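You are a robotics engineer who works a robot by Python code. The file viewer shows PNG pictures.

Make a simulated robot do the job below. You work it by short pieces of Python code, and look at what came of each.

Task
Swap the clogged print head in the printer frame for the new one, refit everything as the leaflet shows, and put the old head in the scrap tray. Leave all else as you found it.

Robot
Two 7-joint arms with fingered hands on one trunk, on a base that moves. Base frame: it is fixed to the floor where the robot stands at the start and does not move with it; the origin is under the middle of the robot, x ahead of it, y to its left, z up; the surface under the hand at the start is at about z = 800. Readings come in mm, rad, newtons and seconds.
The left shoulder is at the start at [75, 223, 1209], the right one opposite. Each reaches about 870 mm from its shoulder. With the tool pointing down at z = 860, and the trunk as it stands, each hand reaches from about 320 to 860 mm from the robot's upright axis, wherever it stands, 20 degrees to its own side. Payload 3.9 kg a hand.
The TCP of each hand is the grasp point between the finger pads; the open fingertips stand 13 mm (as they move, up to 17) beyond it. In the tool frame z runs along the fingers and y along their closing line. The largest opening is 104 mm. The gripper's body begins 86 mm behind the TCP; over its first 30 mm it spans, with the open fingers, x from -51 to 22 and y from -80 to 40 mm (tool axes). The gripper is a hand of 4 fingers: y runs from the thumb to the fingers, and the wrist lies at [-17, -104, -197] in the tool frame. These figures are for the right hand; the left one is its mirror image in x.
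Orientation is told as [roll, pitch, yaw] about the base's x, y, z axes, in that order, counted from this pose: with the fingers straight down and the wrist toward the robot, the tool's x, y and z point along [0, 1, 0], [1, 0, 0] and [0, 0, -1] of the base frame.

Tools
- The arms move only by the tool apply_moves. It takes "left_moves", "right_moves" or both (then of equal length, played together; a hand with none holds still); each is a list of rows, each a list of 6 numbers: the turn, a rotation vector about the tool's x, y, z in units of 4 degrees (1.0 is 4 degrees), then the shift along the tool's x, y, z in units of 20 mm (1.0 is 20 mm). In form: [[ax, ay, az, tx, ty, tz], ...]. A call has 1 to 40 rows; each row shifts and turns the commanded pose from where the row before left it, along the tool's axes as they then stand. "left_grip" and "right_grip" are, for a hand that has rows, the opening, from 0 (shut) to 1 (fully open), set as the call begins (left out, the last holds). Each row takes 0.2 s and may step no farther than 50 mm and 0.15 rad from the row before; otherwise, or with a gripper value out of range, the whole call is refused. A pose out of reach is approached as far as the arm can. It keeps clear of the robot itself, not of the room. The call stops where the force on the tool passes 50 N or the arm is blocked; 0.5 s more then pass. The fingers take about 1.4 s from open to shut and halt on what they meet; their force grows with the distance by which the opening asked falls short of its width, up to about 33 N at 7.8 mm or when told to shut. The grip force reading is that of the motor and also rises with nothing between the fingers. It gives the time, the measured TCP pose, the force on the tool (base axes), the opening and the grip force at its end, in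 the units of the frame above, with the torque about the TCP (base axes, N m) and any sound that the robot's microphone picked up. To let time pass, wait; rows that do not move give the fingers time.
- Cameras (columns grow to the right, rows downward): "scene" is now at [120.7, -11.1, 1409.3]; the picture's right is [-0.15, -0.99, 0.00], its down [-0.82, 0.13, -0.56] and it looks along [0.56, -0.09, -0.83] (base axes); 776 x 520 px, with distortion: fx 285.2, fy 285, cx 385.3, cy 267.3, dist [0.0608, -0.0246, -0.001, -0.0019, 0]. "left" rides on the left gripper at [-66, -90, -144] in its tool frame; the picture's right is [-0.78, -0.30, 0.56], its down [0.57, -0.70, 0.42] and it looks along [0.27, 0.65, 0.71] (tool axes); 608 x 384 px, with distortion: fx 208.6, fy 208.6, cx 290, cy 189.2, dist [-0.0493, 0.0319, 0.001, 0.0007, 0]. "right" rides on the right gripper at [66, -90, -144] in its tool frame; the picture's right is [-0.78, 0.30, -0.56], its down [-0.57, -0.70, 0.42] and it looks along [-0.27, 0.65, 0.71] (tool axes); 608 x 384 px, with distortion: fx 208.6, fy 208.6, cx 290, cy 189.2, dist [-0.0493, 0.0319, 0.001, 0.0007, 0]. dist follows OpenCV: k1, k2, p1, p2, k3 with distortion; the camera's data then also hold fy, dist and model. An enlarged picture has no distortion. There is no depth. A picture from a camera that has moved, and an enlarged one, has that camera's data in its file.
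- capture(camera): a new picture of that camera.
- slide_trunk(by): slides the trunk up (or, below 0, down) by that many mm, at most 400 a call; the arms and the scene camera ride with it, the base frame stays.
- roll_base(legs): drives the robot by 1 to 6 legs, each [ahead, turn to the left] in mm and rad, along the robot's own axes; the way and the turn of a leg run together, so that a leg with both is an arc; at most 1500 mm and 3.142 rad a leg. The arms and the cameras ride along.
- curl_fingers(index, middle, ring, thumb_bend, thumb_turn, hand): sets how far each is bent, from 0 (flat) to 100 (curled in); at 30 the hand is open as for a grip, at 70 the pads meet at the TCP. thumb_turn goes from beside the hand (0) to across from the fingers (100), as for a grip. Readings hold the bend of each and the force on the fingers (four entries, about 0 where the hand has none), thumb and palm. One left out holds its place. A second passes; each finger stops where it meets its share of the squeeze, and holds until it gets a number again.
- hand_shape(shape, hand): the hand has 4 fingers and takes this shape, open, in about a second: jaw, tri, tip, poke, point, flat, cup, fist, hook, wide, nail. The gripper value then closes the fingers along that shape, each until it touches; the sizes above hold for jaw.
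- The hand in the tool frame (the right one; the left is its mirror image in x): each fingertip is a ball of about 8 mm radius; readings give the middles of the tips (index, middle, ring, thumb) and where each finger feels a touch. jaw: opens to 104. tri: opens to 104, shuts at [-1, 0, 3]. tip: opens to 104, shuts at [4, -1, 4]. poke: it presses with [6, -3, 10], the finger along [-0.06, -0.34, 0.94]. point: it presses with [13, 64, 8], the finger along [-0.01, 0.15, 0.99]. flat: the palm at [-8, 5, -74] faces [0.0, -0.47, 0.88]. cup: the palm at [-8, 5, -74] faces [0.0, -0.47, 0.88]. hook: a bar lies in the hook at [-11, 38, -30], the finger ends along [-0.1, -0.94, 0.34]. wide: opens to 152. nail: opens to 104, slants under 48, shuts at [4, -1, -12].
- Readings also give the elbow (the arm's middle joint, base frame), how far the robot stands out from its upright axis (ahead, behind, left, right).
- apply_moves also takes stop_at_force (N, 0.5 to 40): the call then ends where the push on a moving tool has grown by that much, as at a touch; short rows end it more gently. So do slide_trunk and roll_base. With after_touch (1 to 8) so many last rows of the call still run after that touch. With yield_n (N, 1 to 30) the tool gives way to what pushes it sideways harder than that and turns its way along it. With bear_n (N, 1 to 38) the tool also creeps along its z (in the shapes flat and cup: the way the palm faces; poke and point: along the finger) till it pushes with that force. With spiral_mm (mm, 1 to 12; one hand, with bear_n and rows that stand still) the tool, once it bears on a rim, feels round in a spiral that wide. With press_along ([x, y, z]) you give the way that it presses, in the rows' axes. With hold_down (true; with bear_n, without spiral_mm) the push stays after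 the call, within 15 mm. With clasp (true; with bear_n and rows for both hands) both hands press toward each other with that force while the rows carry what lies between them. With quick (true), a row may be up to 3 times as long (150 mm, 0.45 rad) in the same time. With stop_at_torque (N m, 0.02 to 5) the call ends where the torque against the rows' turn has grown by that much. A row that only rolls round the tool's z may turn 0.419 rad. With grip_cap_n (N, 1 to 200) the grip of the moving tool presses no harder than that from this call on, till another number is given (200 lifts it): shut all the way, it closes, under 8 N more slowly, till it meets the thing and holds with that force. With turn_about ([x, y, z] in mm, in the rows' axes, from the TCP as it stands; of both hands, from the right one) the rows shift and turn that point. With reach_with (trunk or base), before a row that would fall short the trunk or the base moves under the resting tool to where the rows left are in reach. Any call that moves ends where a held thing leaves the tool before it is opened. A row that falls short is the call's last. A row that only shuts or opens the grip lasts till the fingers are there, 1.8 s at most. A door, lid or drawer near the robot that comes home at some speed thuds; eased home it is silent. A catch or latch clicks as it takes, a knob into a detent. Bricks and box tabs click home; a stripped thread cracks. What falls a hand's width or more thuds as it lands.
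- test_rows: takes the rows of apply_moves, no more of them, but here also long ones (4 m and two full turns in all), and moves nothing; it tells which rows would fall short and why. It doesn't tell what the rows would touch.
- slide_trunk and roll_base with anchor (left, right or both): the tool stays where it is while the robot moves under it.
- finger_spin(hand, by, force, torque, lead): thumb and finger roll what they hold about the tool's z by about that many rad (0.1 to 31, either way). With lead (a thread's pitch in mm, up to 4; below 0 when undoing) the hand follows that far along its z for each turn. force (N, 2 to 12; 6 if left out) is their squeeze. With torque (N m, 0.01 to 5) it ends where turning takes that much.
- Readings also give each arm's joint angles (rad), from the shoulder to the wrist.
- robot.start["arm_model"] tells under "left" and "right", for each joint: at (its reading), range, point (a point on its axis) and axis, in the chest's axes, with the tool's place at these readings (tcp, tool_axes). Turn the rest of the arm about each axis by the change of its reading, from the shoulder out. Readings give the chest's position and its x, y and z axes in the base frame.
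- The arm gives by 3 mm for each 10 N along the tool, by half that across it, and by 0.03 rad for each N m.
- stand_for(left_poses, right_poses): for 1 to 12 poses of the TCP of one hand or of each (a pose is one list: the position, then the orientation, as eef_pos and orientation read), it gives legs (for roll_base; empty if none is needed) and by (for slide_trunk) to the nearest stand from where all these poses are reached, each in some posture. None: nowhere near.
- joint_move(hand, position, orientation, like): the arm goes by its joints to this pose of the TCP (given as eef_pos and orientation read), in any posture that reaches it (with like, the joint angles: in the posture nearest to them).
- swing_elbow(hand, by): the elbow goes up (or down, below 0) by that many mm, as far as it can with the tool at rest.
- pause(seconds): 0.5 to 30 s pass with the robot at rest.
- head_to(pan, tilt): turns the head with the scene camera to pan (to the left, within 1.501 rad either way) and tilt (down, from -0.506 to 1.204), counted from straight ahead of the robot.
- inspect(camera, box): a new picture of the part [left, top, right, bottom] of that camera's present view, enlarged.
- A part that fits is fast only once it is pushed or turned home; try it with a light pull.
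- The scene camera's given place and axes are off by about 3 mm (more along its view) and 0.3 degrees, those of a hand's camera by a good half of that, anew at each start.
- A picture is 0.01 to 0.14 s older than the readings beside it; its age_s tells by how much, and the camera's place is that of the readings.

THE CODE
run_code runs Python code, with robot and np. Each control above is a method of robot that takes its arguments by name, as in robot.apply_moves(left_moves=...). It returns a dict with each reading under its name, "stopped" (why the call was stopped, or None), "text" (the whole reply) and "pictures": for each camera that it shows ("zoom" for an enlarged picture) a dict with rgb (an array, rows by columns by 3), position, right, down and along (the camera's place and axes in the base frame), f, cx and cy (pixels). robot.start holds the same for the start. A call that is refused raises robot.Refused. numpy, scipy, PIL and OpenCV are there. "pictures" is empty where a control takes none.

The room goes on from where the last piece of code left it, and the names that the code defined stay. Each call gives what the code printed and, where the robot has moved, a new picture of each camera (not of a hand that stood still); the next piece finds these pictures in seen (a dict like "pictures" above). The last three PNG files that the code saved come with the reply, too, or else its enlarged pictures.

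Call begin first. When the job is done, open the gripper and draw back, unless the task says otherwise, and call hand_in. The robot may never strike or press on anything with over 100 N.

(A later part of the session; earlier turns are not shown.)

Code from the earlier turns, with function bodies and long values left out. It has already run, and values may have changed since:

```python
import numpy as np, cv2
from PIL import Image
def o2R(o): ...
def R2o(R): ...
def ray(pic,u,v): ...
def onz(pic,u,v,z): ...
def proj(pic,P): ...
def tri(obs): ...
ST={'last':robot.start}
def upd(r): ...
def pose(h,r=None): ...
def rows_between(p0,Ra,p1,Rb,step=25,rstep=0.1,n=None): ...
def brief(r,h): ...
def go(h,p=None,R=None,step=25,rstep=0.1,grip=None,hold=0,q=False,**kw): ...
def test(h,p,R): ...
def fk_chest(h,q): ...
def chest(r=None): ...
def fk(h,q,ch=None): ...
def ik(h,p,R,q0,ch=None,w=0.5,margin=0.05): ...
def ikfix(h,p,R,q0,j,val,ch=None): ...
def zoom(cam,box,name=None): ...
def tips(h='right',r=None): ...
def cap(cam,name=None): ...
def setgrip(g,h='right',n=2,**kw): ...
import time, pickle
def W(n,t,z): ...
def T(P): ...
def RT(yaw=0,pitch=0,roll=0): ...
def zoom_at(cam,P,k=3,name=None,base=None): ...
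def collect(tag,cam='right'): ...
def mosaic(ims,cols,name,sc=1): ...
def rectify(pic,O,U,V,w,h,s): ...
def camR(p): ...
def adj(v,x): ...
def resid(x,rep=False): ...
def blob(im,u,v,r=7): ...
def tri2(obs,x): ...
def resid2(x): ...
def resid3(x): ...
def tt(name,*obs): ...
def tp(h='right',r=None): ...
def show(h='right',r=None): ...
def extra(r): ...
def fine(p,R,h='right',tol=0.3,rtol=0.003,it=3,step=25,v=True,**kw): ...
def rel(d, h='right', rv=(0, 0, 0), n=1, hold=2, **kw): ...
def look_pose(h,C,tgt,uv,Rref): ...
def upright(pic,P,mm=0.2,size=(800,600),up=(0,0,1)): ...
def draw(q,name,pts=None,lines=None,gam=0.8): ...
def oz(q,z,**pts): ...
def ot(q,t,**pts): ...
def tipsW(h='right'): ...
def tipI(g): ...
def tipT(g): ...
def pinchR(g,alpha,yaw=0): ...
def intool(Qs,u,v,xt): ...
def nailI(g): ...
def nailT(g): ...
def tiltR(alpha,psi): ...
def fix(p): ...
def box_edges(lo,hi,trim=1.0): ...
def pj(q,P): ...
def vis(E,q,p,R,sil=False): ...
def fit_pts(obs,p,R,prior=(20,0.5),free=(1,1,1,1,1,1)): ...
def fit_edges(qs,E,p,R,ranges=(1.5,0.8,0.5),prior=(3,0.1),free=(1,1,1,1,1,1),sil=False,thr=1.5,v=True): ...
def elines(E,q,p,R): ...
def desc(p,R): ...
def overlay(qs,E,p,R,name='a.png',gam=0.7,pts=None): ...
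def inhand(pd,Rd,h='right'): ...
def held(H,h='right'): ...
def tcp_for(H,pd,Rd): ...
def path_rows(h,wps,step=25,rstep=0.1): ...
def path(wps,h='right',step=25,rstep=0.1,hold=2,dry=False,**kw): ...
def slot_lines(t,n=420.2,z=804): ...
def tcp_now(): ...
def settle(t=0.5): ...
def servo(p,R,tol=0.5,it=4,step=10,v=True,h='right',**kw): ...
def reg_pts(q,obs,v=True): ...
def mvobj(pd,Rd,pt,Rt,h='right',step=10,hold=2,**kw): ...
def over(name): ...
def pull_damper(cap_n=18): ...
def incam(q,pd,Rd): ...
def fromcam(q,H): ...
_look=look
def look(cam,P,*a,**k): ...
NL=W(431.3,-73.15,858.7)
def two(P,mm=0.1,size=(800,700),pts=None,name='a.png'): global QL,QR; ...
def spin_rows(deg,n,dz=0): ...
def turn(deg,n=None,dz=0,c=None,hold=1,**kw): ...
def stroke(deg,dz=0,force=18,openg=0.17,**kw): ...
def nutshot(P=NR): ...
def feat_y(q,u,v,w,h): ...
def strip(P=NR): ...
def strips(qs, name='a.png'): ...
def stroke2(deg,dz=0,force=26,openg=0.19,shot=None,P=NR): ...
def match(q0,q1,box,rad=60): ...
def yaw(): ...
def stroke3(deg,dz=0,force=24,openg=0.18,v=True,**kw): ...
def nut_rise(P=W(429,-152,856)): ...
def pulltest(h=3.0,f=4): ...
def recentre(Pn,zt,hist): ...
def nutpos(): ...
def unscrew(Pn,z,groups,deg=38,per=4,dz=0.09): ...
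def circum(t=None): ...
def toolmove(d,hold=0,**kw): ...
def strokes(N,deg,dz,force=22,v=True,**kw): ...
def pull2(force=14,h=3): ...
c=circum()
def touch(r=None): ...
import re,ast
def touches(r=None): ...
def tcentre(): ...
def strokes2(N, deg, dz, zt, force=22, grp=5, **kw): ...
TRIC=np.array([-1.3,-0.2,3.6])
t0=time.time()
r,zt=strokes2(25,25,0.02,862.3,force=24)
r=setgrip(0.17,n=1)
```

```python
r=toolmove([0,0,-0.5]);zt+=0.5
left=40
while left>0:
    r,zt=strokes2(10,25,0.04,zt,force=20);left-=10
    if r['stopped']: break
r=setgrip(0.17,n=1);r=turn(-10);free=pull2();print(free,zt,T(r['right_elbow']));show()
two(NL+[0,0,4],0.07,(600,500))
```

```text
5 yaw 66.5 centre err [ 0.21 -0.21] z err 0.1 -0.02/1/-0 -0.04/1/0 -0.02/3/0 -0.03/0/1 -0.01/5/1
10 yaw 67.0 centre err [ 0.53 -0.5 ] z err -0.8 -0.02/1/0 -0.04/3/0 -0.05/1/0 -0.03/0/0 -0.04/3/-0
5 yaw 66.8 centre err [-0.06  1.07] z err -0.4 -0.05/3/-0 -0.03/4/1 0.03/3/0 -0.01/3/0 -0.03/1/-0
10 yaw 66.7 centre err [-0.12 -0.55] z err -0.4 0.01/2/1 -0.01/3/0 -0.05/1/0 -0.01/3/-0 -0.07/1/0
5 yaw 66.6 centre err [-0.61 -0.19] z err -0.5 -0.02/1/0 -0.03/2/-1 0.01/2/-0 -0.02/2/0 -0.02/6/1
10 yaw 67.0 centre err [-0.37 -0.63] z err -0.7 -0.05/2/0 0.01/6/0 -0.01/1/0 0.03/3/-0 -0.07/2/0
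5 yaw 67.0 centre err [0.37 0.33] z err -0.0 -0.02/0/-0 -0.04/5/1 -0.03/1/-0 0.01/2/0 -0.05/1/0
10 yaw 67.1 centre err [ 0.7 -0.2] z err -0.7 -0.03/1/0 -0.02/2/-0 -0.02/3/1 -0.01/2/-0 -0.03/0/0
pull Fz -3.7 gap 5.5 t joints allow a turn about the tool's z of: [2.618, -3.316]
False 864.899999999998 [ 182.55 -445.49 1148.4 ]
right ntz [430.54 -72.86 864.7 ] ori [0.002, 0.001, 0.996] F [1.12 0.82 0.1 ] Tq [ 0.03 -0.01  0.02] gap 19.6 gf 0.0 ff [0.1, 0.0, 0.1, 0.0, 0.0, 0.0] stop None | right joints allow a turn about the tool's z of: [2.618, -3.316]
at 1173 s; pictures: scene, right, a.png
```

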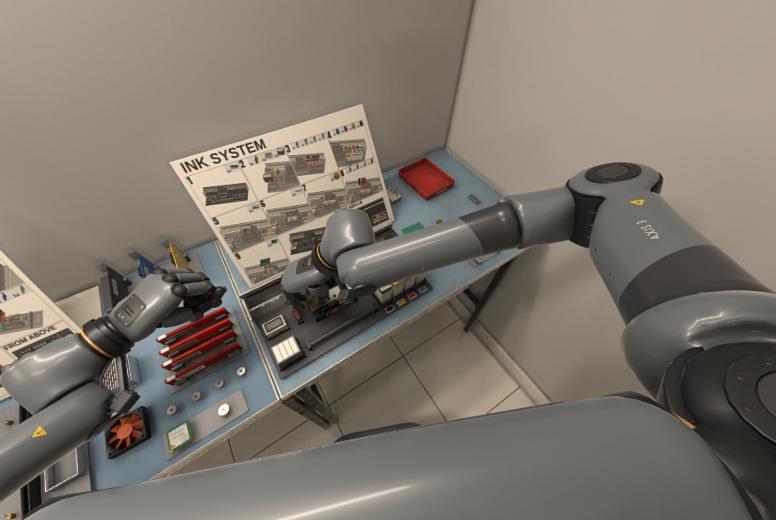

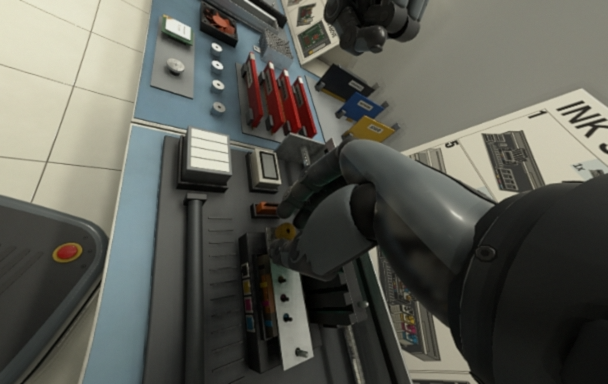

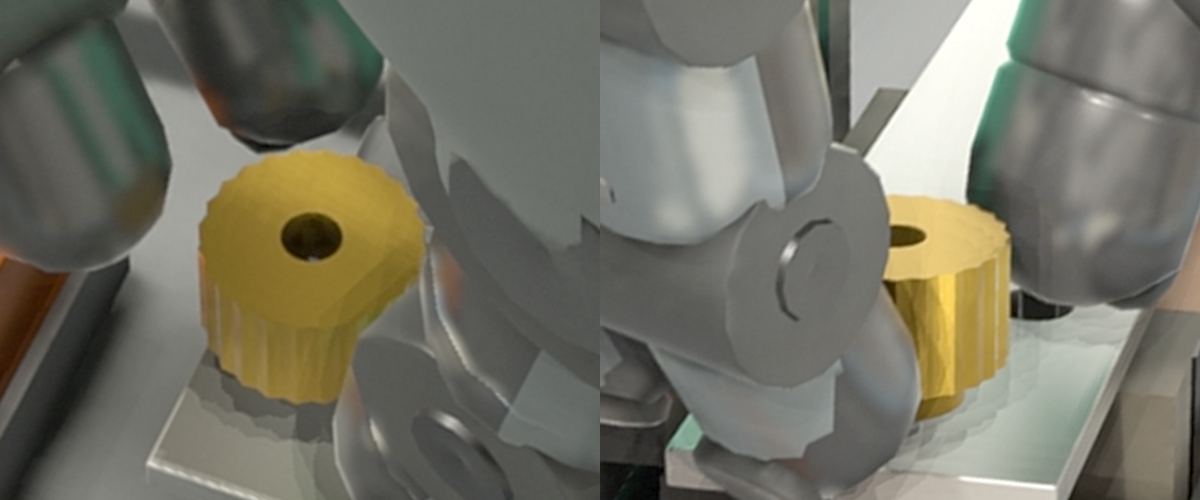

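```python
for k in range(4):
    r=turn(66-yaw())
    r,zt=strokes2(6,25,0.02,zt,force=20,grp=6)
    r=setgrip(0.17,n=1);r=turn(-10);free=pull2()
    if free: break
show();two(NL+[0,0,6],0.07,(600,500))
```

```text
6 yaw 65.9 centre err [-0.1   0.29] z err -0.6 -0.02/3/0 0.00/1/0 0.00/2/-1 0.01/0/0 0.03/0/-0 0.07/3/-0
pull Fz -1.2 gap 5.6 t joints allow a turn about the tool's z of: [2.618, -0.175]
right ntz [430.3  -73.41 868.  ] ori [0.001, -0.003, 0.978] F [-1.92 -2.66 -1.2 ] Tq [-0.05  0.    0.02] gap 5.6 gf 13.8 ff [6.7, 6.8, 0.0, 0.1, 14.8, 0.0] stop None | right joints allow a turn about the tool's z of: [2.618, -0.175]
at 1205 s; pictures: scene, right, a.png
```

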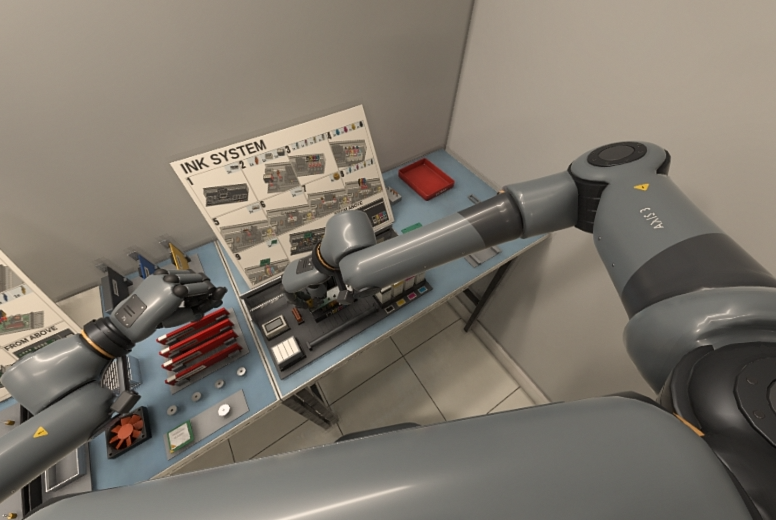

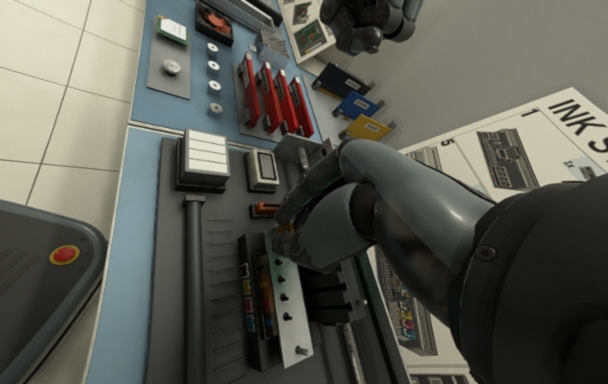

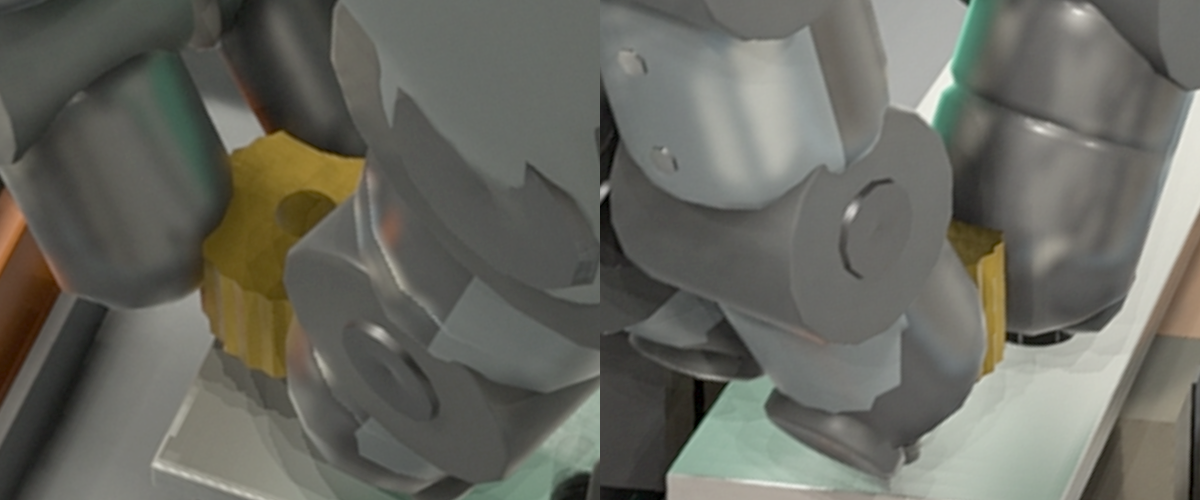

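```python
r=rel((-0.3,-0.4,18),n=9,hold=1,stop_at_force=6);show()
assert not r['stopped'] and r['right_finger_gap']>3
r=rel((0,0,55),n=4,hold=0)
r=upd(robot.swing_elbow(hand='right',by=-120));print(T(r['right_elbow']),r['right_finger_gap'])
Rn=RT(np.radians(-10))
r=path([(W(460,-250,945),RT(0.2)),(W(470,-350,945),Rn),(W(500,-545,900),Rn),(W(500,-545,824),Rn)],step=25,hold=2);print(T(r['right_elbow']))
QR=look('right',W(500,-545,812),0.15,(700,500),'a.png')
```

```text
right ntz [431.25 -72.73 886.1 ] ori [0.001, -0.005, 0.98] F [-0.15 -0.59 -0.9 ] Tq [ 0.01 -0.03  0.  ] gap 5.6 gf 14.3 ff [7.5, 8.2, 0.1, 0.0, 13.8, 0.1] stop None | right joints allow a turn about the tool's z of: [2.443, -3.316]
[ 166.74 -443.74 1106.4 ] 5.6
right ntz [ 500.63 -545.79  825.8 ] ori [-0.007, 0.0, -0.173] F [-0.16  0.39  0.3 ] Tq [ 0.02 -0.01  0.02] gap 4.9 gf 14.2 ff [8.0, 8.1, 0.0, 0.1, 12.8, 0.1] stop None | right joints allow a turn about the tool's z of: [2.094, -1.047]
[  54.57 -496.61 1100.  ]
at 1216 s; pictures: scene, right, a.png
```

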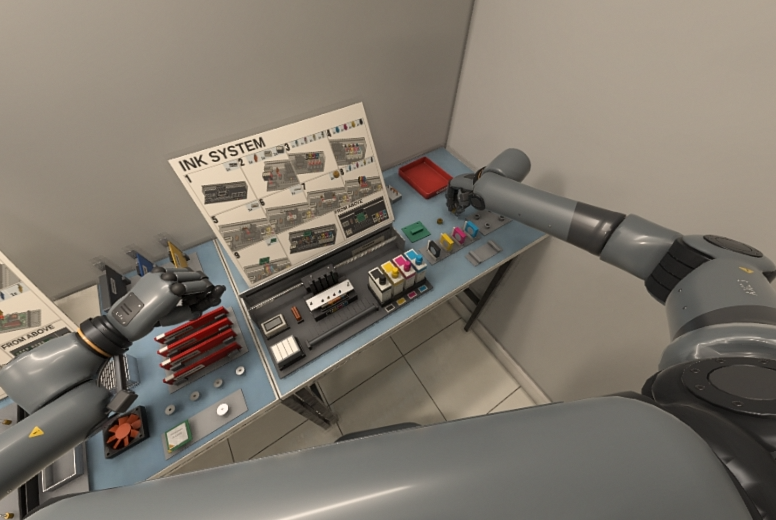

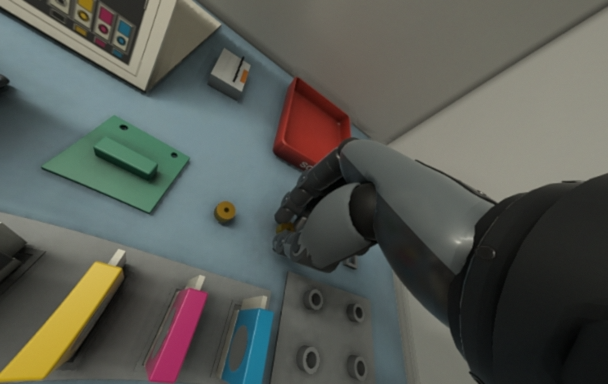

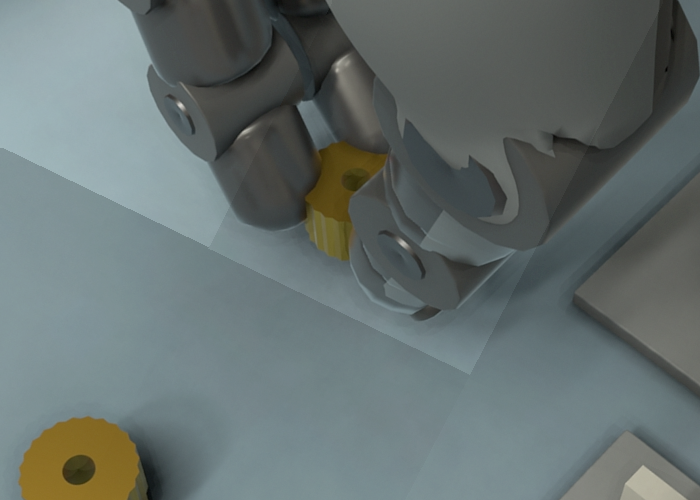

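```python
r=rel((0,0,-18),n=18,hold=0,stop_at_force=2.5);show()
r=setgrip(0.0,n=2,grip_cap_n=3);r=setgrip(0.2,n=3)
r=rel((0,0,30),n=4,hold=2)
QR=look('right',W(500,-546,806),0.1,(600,500),'a.png');QS=look('scene',W(500,-546,806),0.3,(500,400),'b.png')
def P6(p,R): return [float(a) for a in list(p)+list(R2o(R))]
for nm,kw in [('R -90',dict(right_poses=[P6(W(431,-118,848),RT(-np.pi/2)),P6(W(431,-118,940),RT(-np.pi/2))])),('R +90',dict(right_poses=[P6(W(431,-118,848),RT(np.pi/2)),P6(W(431,-118,940),RT(np.pi/2))])),('L -90',dict(left_poses=[P6(W(431,-118,848),RT(-np.pi/2)),P6(W(431,-118,940),RT(-np.pi/2))])),('new',dict(right_poses=[P6(W(672,-436,812),RT(-0.12))])),('tray',dict(right_poses=[P6(W(660,-575,820),RT(-0.3))]))]:
    s=robot.stand_for(**kw);print(nm,s['text'][-300:])
```

```text
right ntz [ 501.19 -544.51  812.6 ] ori [-0.007, 0.0, -0.173] F [-0.3 -0.2  0.5] Tq [ 0.05 -0.02  0.01] gap 6.2 gf 14.0 ff [8.8, 8.0, 0.1, 0.0, 13.5, 0.0] stop stopped in row 16 (right hand): the force on the tool changed by as much as was asked; the commanded pose now lies on the row's line, as far along as the tool got | right joints allow a turn about the tool's z of: [2.094, -1.047] / stopped in row 16 (right hand): the force on the tool changed by as much as was asked; the commanded pose now lies on the row's line, as far along as the tool got
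R -90 legs: []
by: 0.0
R +90 legs: []
by: 0.0
L -90 legs: []
by: 0.0
new legs: [[0.0, -0.464], [167.7, 0.0], [0.0, 0.464]]
by: 0.0
tray legs: [[0.0, -0.464], [167.7, 0.0], [0.0, 0.464]]
by: -100.0
at 1224 s; pictures: scene, right, a.png, b.png
```

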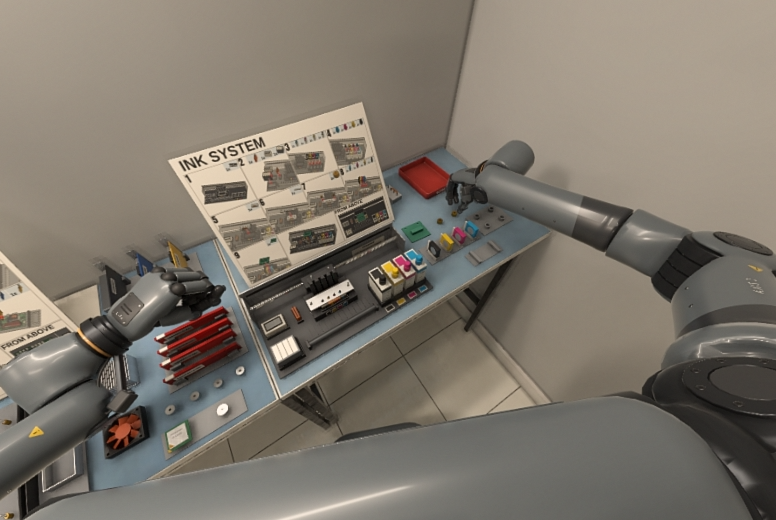

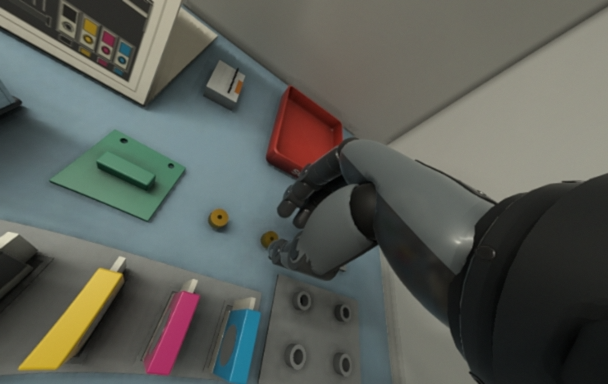

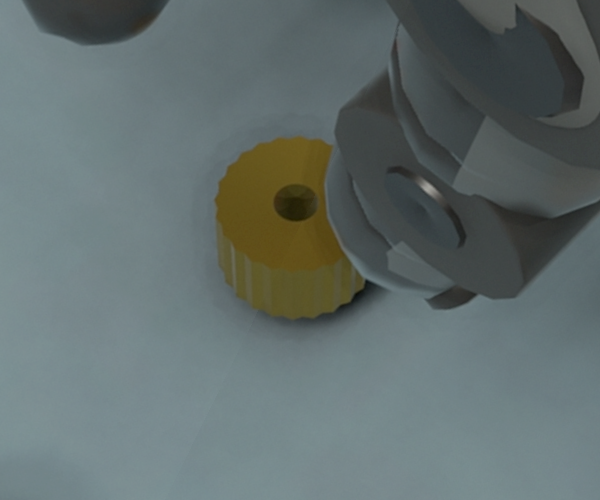

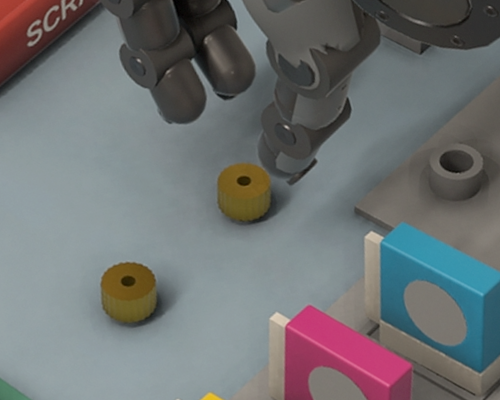

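```python
NUT2=(onz(QR,296,202,812)+onz(QS,244,181,812))/2;print(T(NUT2),T(onz(QS,128,281,812)))
r=rel((0,0,90),n=5,hold=0)
q0=np.array(ST['last']['right_joint angles']);print(q0)
def scan(h,p,R,q0,vals=(-0.2,0,0.2,0.4,0.6,0.8,1.1),dz=0):
    c,C=chest();ch=(c+[0,0,dz],C)
    for v in vals:
        q,e=ikfix(h,p,R,q0,1,v,ch)
        if e<3: print('  ',q,round(e,1),'elbow',T(fk(h,q,ch)[2][3]),'base',fk(h,q,ch)[2][3])
for dz in (0,100):
    print('carriage -90',dz);scan('right',W(431,-118,850),RT(-np.pi/2),np.array([0.6,0.3,-1.2,1.8,-0.3,-1.7,1.8]),dz=dz)
for dz in (-100,-150,-200):
    print('new',dz);scan('right',W(672,-436,813),RT(-0.12),np.array([1.0,0.3,-0.3,0.6,0.3,-1.2,0.2]),dz=dz,vals=(0,0.3,0.6))
```

```text
[ 502.07 -546.72  812.  ] [ 502.33 -492.74  812.  ]
[ 0.78  1.15 -0.84  1.64  1.06 -0.91  0.44]
carriage -90 0
   [ 1.27  0.2  -1.55  1.68  1.08 -1.99  2.91] 2.0 elbow [ 256.84 -316.84 1121.47] base [ 361.85 -188.2  1121.47]
carriage -90 100
   [ 0.41 -0.2  -1.03  1.2  -0.26 -1.97  2.2 ] 0.0 elbow [ 119.92 -195.89 1053.11] base [ 188.07 -131.85 1053.11]
new -100
   [ 1.08  0.    0.19  0.69  0.07 -1.08 -0.14] 0.0 elbow [ 249.37 -297.76  992.13] base [ 347.39 -173.68  992.13]
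   [ 1.04  0.3  -0.51  0.83  0.63 -1.03  0.15] 0.0 elbow [ 224.96 -361.77  992.65] base [ 350.52 -242.12  992.65]
   [ 1.33  0.6  -1.42  0.94  1.31 -0.72  0.46] 0.0 elbow [ 221.07 -413.81 1076.13] base [ 367.7  -291.39 1076.13]
new -150
   [ 1.12  0.    0.22  0.77  0.05 -1.2  -0.14] 0.0 elbow [ 254.38 -297.22  952.57] base [ 351.77 -171.19  952.57]
   [ 1.07  0.3  -0.41  0.89  0.59 -1.15  0.14] 0.0 elbow [ 229.22 -363.11  952.43] base [ 354.96 -241.64  952.43]
   [ 1.25  0.6  -1.1   0.99  1.12 -0.92  0.4 ] 0.0 elbow [ 214.76 -418.28 1014.22] base [ 363.69 -298.01 1014.22]
new -200
   [ 1.19  0.    0.27  0.8   0.02 -1.29 -0.14] 0.0 elbow [ 262.46 -295.8   921.74] base [ 358.62 -166.66  921.74]
   [ 1.13  0.3  -0.35  0.92  0.57 -1.25  0.13] 0.0 elbow [ 236.77 -362.86  919.01] base [ 361.78 -238.41  919.01]
   [ 1.27  0.6  -0.96  1.02  1.08 -1.05  0.36] 0.0 elbow [ 216.71 -418.38  973.06] base [ 365.52 -297.32  973.06]
at 1225 s; pictures: scene, right
```

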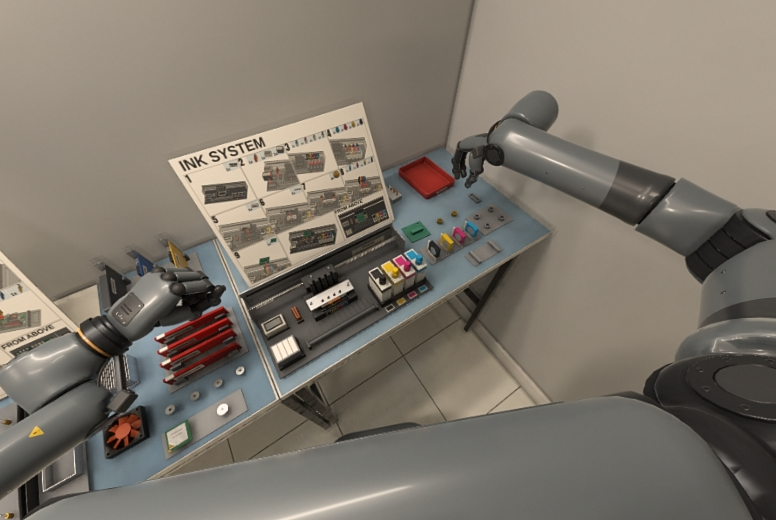

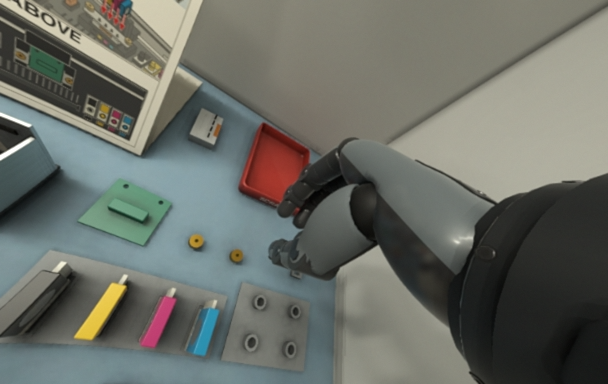

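```python
r=go('right',W(450,-400,960),RT(0),q=True)
r=upd(robot.swing_elbow(hand='right',by=-90));print(r['right_joint angles'])
r=upd(robot.hand_shape(shape='wide',hand='right'));print(r['right_finger_gap'],r['right_bend'],tips().tolist())
for g in [0.85,0.76,0.68]:
    r=setgrip(g,n=3);print(g,r['right_finger_gap'],r['right_bend'],tips().tolist())
for b in [24,30]:
    r=upd(robot.curl_fingers(hand='right',index=b,middle=b,ring=22,thumb_bend=b));print(b,r['right_finger_gap'],r['right_bend'],tips().tolist())
```

```text
[0.452, 0.962, -0.49, 2.093, 0.834, -1.25, 0.466]
143.2 [18.0, 17.0, 16.0, 0.0, 96.0] [[15.3, 78.5, -11.3], [-10.9, 82.5, -11.1], [-37.2, 79.4, -13.7], [-0.1, -82.4, -10.1]]
0.85 130.9 [23.0, 23.0, 22.0, 0.0, 97.0] [[14.0, 71.6, -5.0], [-11.2, 73.4, -3.6], [-36.1, 72.8, -6.9], [0.4, -74.2, -5.4]]
0.76 115.8 [28.0, 27.0, 26.0, 11.0, 97.0] [[12.7, 63.1, -0.5], [-11.1, 66.5, 1.4], [-35.0, 66.3, -3.2], [-0.3, -65.1, -1.2]]
0.68 103.5 [32.0, 30.0, 30.0, 31.0, 98.0] [[12.3, 57.7, 2.4], [-10.9, 59.4, 4.0], [-34.9, 59.9, -0.3], [0.3, -59.9, 2.0]]
24 114.9 [26.0, 26.0, 23.0, 23.0, 98.0] [[12.3, 63.9, 1.0], [-10.5, 67.6, 2.2], [-35.4, 69.4, -3.5], [-1.1, -64.6, -0.6]]
30 103.2 [30.0, 29.0, 22.0, 35.0, 98.0] [[12.5, 59.1, 2.9], [-11.4, 61.4, 3.9], [-35.9, 70.9, -3.9], [-0.1, -57.9, 1.5]]
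at 1237 s; pictures: scene, right
```

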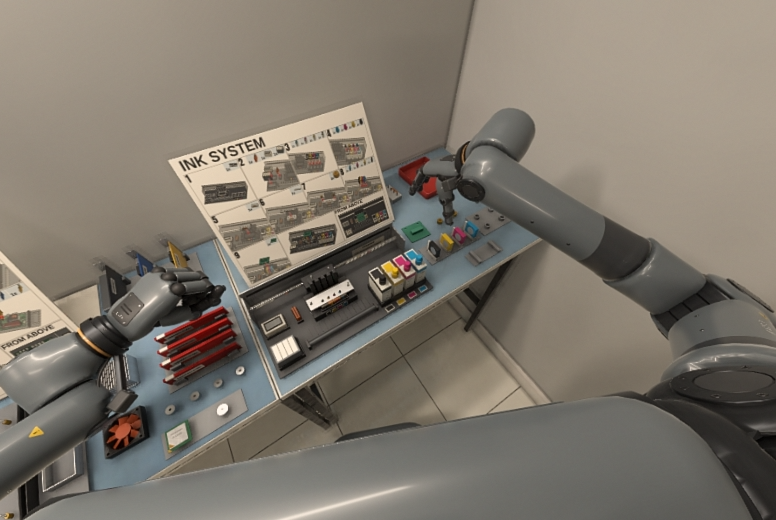

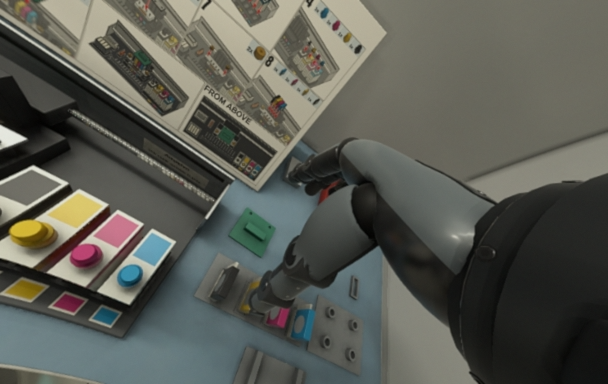

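```python
import inspect as _i
r=upd(robot.pause(seconds=0.5))
print(r['text'])
s=cap('scene');a=cap('left');b=cap('right')
Image.fromarray(s['rgb']).resize((1552,1040),Image.LANCZOS).save('s.png')
Image.fromarray(np.vstack([a['rgb'],b['rgb']])).resize((1216,1536),Image.LANCZOS).save('h.png')
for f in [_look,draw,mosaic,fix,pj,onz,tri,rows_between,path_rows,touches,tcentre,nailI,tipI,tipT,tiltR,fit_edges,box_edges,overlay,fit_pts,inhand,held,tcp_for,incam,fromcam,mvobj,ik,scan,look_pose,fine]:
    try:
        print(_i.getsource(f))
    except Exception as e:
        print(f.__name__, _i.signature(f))
```

```text
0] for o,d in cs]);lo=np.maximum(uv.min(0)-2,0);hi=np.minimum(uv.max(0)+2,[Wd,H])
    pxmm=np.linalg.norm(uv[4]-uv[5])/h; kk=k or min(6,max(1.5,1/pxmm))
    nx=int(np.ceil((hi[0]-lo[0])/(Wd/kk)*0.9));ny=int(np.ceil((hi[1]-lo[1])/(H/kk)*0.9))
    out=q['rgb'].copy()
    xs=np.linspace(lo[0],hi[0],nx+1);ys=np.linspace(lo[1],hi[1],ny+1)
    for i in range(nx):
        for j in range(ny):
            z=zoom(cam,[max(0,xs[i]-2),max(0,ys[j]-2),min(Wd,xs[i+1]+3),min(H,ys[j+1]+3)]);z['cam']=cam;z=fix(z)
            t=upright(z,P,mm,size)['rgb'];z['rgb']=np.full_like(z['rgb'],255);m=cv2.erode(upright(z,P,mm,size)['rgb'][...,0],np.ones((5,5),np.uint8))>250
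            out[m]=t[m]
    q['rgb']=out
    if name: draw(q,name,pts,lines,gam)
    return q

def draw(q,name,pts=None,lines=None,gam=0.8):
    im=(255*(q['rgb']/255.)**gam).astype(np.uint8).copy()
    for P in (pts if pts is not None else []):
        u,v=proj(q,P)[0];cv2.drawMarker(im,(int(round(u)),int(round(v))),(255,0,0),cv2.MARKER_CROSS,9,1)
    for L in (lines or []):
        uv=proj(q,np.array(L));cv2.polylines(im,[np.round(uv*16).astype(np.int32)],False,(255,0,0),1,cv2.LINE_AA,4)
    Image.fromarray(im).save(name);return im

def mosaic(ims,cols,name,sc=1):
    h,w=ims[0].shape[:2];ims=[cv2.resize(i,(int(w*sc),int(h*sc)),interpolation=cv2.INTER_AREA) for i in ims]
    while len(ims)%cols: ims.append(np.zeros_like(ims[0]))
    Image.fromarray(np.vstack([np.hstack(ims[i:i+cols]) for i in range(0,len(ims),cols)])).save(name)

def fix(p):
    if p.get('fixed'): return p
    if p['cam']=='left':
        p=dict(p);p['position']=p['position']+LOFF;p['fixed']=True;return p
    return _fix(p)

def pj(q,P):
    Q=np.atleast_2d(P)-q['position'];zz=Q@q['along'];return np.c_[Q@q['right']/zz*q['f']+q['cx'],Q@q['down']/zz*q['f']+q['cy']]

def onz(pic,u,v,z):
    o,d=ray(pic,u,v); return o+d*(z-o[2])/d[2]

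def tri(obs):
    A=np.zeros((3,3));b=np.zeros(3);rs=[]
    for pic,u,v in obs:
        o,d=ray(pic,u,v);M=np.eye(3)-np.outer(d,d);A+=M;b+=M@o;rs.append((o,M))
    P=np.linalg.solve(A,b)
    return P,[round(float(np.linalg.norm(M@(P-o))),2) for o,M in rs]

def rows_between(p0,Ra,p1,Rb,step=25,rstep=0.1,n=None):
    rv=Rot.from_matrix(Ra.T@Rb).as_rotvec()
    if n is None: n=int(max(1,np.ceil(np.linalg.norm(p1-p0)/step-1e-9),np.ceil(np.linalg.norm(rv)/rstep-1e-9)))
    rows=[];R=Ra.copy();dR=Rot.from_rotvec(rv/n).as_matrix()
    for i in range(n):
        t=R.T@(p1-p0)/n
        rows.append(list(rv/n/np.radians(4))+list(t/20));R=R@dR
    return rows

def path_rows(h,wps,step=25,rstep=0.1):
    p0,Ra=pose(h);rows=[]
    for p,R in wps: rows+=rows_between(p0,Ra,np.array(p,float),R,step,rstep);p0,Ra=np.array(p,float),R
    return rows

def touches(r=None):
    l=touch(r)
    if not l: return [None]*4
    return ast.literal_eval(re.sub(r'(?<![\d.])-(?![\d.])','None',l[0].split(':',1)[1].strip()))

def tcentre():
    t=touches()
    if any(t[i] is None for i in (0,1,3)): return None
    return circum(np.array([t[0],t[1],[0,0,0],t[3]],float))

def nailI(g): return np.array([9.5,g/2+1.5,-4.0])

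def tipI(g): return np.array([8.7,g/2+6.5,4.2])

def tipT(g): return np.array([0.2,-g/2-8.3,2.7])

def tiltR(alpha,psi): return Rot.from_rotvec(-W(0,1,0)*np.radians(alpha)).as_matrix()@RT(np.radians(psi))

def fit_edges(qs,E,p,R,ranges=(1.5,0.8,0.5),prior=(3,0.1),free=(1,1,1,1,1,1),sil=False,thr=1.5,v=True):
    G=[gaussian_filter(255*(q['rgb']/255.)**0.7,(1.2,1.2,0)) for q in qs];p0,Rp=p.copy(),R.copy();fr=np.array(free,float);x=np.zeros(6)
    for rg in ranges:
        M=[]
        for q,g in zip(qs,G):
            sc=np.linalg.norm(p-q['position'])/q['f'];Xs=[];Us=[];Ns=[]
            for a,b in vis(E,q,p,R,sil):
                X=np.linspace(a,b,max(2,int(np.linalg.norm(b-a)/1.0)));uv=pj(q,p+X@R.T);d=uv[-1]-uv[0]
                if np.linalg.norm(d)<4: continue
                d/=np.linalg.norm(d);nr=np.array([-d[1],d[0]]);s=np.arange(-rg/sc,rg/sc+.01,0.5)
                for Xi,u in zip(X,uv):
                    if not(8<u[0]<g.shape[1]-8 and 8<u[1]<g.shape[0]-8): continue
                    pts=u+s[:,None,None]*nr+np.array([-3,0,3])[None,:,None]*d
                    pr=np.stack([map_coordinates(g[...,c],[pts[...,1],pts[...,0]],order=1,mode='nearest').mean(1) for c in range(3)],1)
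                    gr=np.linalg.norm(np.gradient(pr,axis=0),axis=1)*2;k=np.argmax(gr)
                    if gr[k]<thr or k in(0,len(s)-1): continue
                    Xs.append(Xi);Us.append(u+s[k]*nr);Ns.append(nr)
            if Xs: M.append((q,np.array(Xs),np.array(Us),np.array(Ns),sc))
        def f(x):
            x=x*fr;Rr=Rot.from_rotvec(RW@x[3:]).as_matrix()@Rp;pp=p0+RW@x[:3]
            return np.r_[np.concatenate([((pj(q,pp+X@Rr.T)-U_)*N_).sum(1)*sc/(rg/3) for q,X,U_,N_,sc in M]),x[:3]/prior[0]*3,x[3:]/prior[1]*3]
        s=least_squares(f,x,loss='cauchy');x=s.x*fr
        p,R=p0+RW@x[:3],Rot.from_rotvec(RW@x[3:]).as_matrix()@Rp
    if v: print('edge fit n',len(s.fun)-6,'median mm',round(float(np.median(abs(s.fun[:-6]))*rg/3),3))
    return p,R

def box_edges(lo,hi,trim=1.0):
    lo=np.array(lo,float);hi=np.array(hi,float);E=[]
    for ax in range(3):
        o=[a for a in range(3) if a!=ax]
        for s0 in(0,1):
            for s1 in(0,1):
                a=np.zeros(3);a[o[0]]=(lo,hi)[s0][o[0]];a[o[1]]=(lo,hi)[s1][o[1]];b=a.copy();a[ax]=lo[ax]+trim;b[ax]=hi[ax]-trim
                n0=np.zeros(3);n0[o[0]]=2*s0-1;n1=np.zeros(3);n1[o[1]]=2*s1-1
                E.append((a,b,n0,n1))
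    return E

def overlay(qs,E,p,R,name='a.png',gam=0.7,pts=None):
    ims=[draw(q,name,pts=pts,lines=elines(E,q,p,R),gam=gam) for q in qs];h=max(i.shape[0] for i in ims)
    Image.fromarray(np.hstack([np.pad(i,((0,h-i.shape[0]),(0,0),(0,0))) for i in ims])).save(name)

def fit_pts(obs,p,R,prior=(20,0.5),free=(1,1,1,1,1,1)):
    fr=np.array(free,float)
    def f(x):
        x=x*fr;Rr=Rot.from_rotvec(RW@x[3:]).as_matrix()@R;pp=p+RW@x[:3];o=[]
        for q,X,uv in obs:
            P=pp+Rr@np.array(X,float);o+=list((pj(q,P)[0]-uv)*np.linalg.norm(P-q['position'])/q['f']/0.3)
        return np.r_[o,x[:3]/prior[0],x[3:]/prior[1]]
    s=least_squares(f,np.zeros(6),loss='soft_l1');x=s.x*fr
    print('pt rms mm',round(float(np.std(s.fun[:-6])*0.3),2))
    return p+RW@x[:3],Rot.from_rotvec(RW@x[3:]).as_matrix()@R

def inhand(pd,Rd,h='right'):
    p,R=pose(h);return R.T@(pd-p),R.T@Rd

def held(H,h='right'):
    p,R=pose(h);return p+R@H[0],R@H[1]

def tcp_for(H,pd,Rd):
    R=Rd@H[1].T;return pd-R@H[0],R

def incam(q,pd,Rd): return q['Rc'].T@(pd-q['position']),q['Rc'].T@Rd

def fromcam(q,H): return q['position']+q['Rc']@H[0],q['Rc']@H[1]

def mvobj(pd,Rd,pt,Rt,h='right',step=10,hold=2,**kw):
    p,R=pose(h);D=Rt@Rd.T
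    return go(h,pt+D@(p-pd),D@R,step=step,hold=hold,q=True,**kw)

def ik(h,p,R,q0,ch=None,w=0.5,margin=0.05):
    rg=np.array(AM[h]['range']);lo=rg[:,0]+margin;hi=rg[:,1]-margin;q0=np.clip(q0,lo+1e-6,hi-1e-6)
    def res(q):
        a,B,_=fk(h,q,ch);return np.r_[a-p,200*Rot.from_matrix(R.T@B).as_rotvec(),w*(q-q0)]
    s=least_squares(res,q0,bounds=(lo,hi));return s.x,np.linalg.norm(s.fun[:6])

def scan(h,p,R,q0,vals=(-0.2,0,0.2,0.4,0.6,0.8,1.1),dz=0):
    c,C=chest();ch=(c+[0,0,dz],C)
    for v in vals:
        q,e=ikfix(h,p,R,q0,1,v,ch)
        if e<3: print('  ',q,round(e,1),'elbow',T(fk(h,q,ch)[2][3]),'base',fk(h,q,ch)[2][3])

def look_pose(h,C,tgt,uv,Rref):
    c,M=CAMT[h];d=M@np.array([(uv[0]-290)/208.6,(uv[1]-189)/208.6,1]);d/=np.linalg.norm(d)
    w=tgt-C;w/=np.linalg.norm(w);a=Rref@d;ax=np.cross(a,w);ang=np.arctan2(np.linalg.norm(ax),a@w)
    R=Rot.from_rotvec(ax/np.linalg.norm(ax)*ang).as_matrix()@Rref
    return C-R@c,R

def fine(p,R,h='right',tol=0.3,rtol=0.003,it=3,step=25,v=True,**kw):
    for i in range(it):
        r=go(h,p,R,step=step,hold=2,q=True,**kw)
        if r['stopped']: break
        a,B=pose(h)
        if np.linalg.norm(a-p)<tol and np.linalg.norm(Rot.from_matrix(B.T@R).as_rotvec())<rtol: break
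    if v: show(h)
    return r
at 1237 s; pictures: scene, s.png, h.png
```

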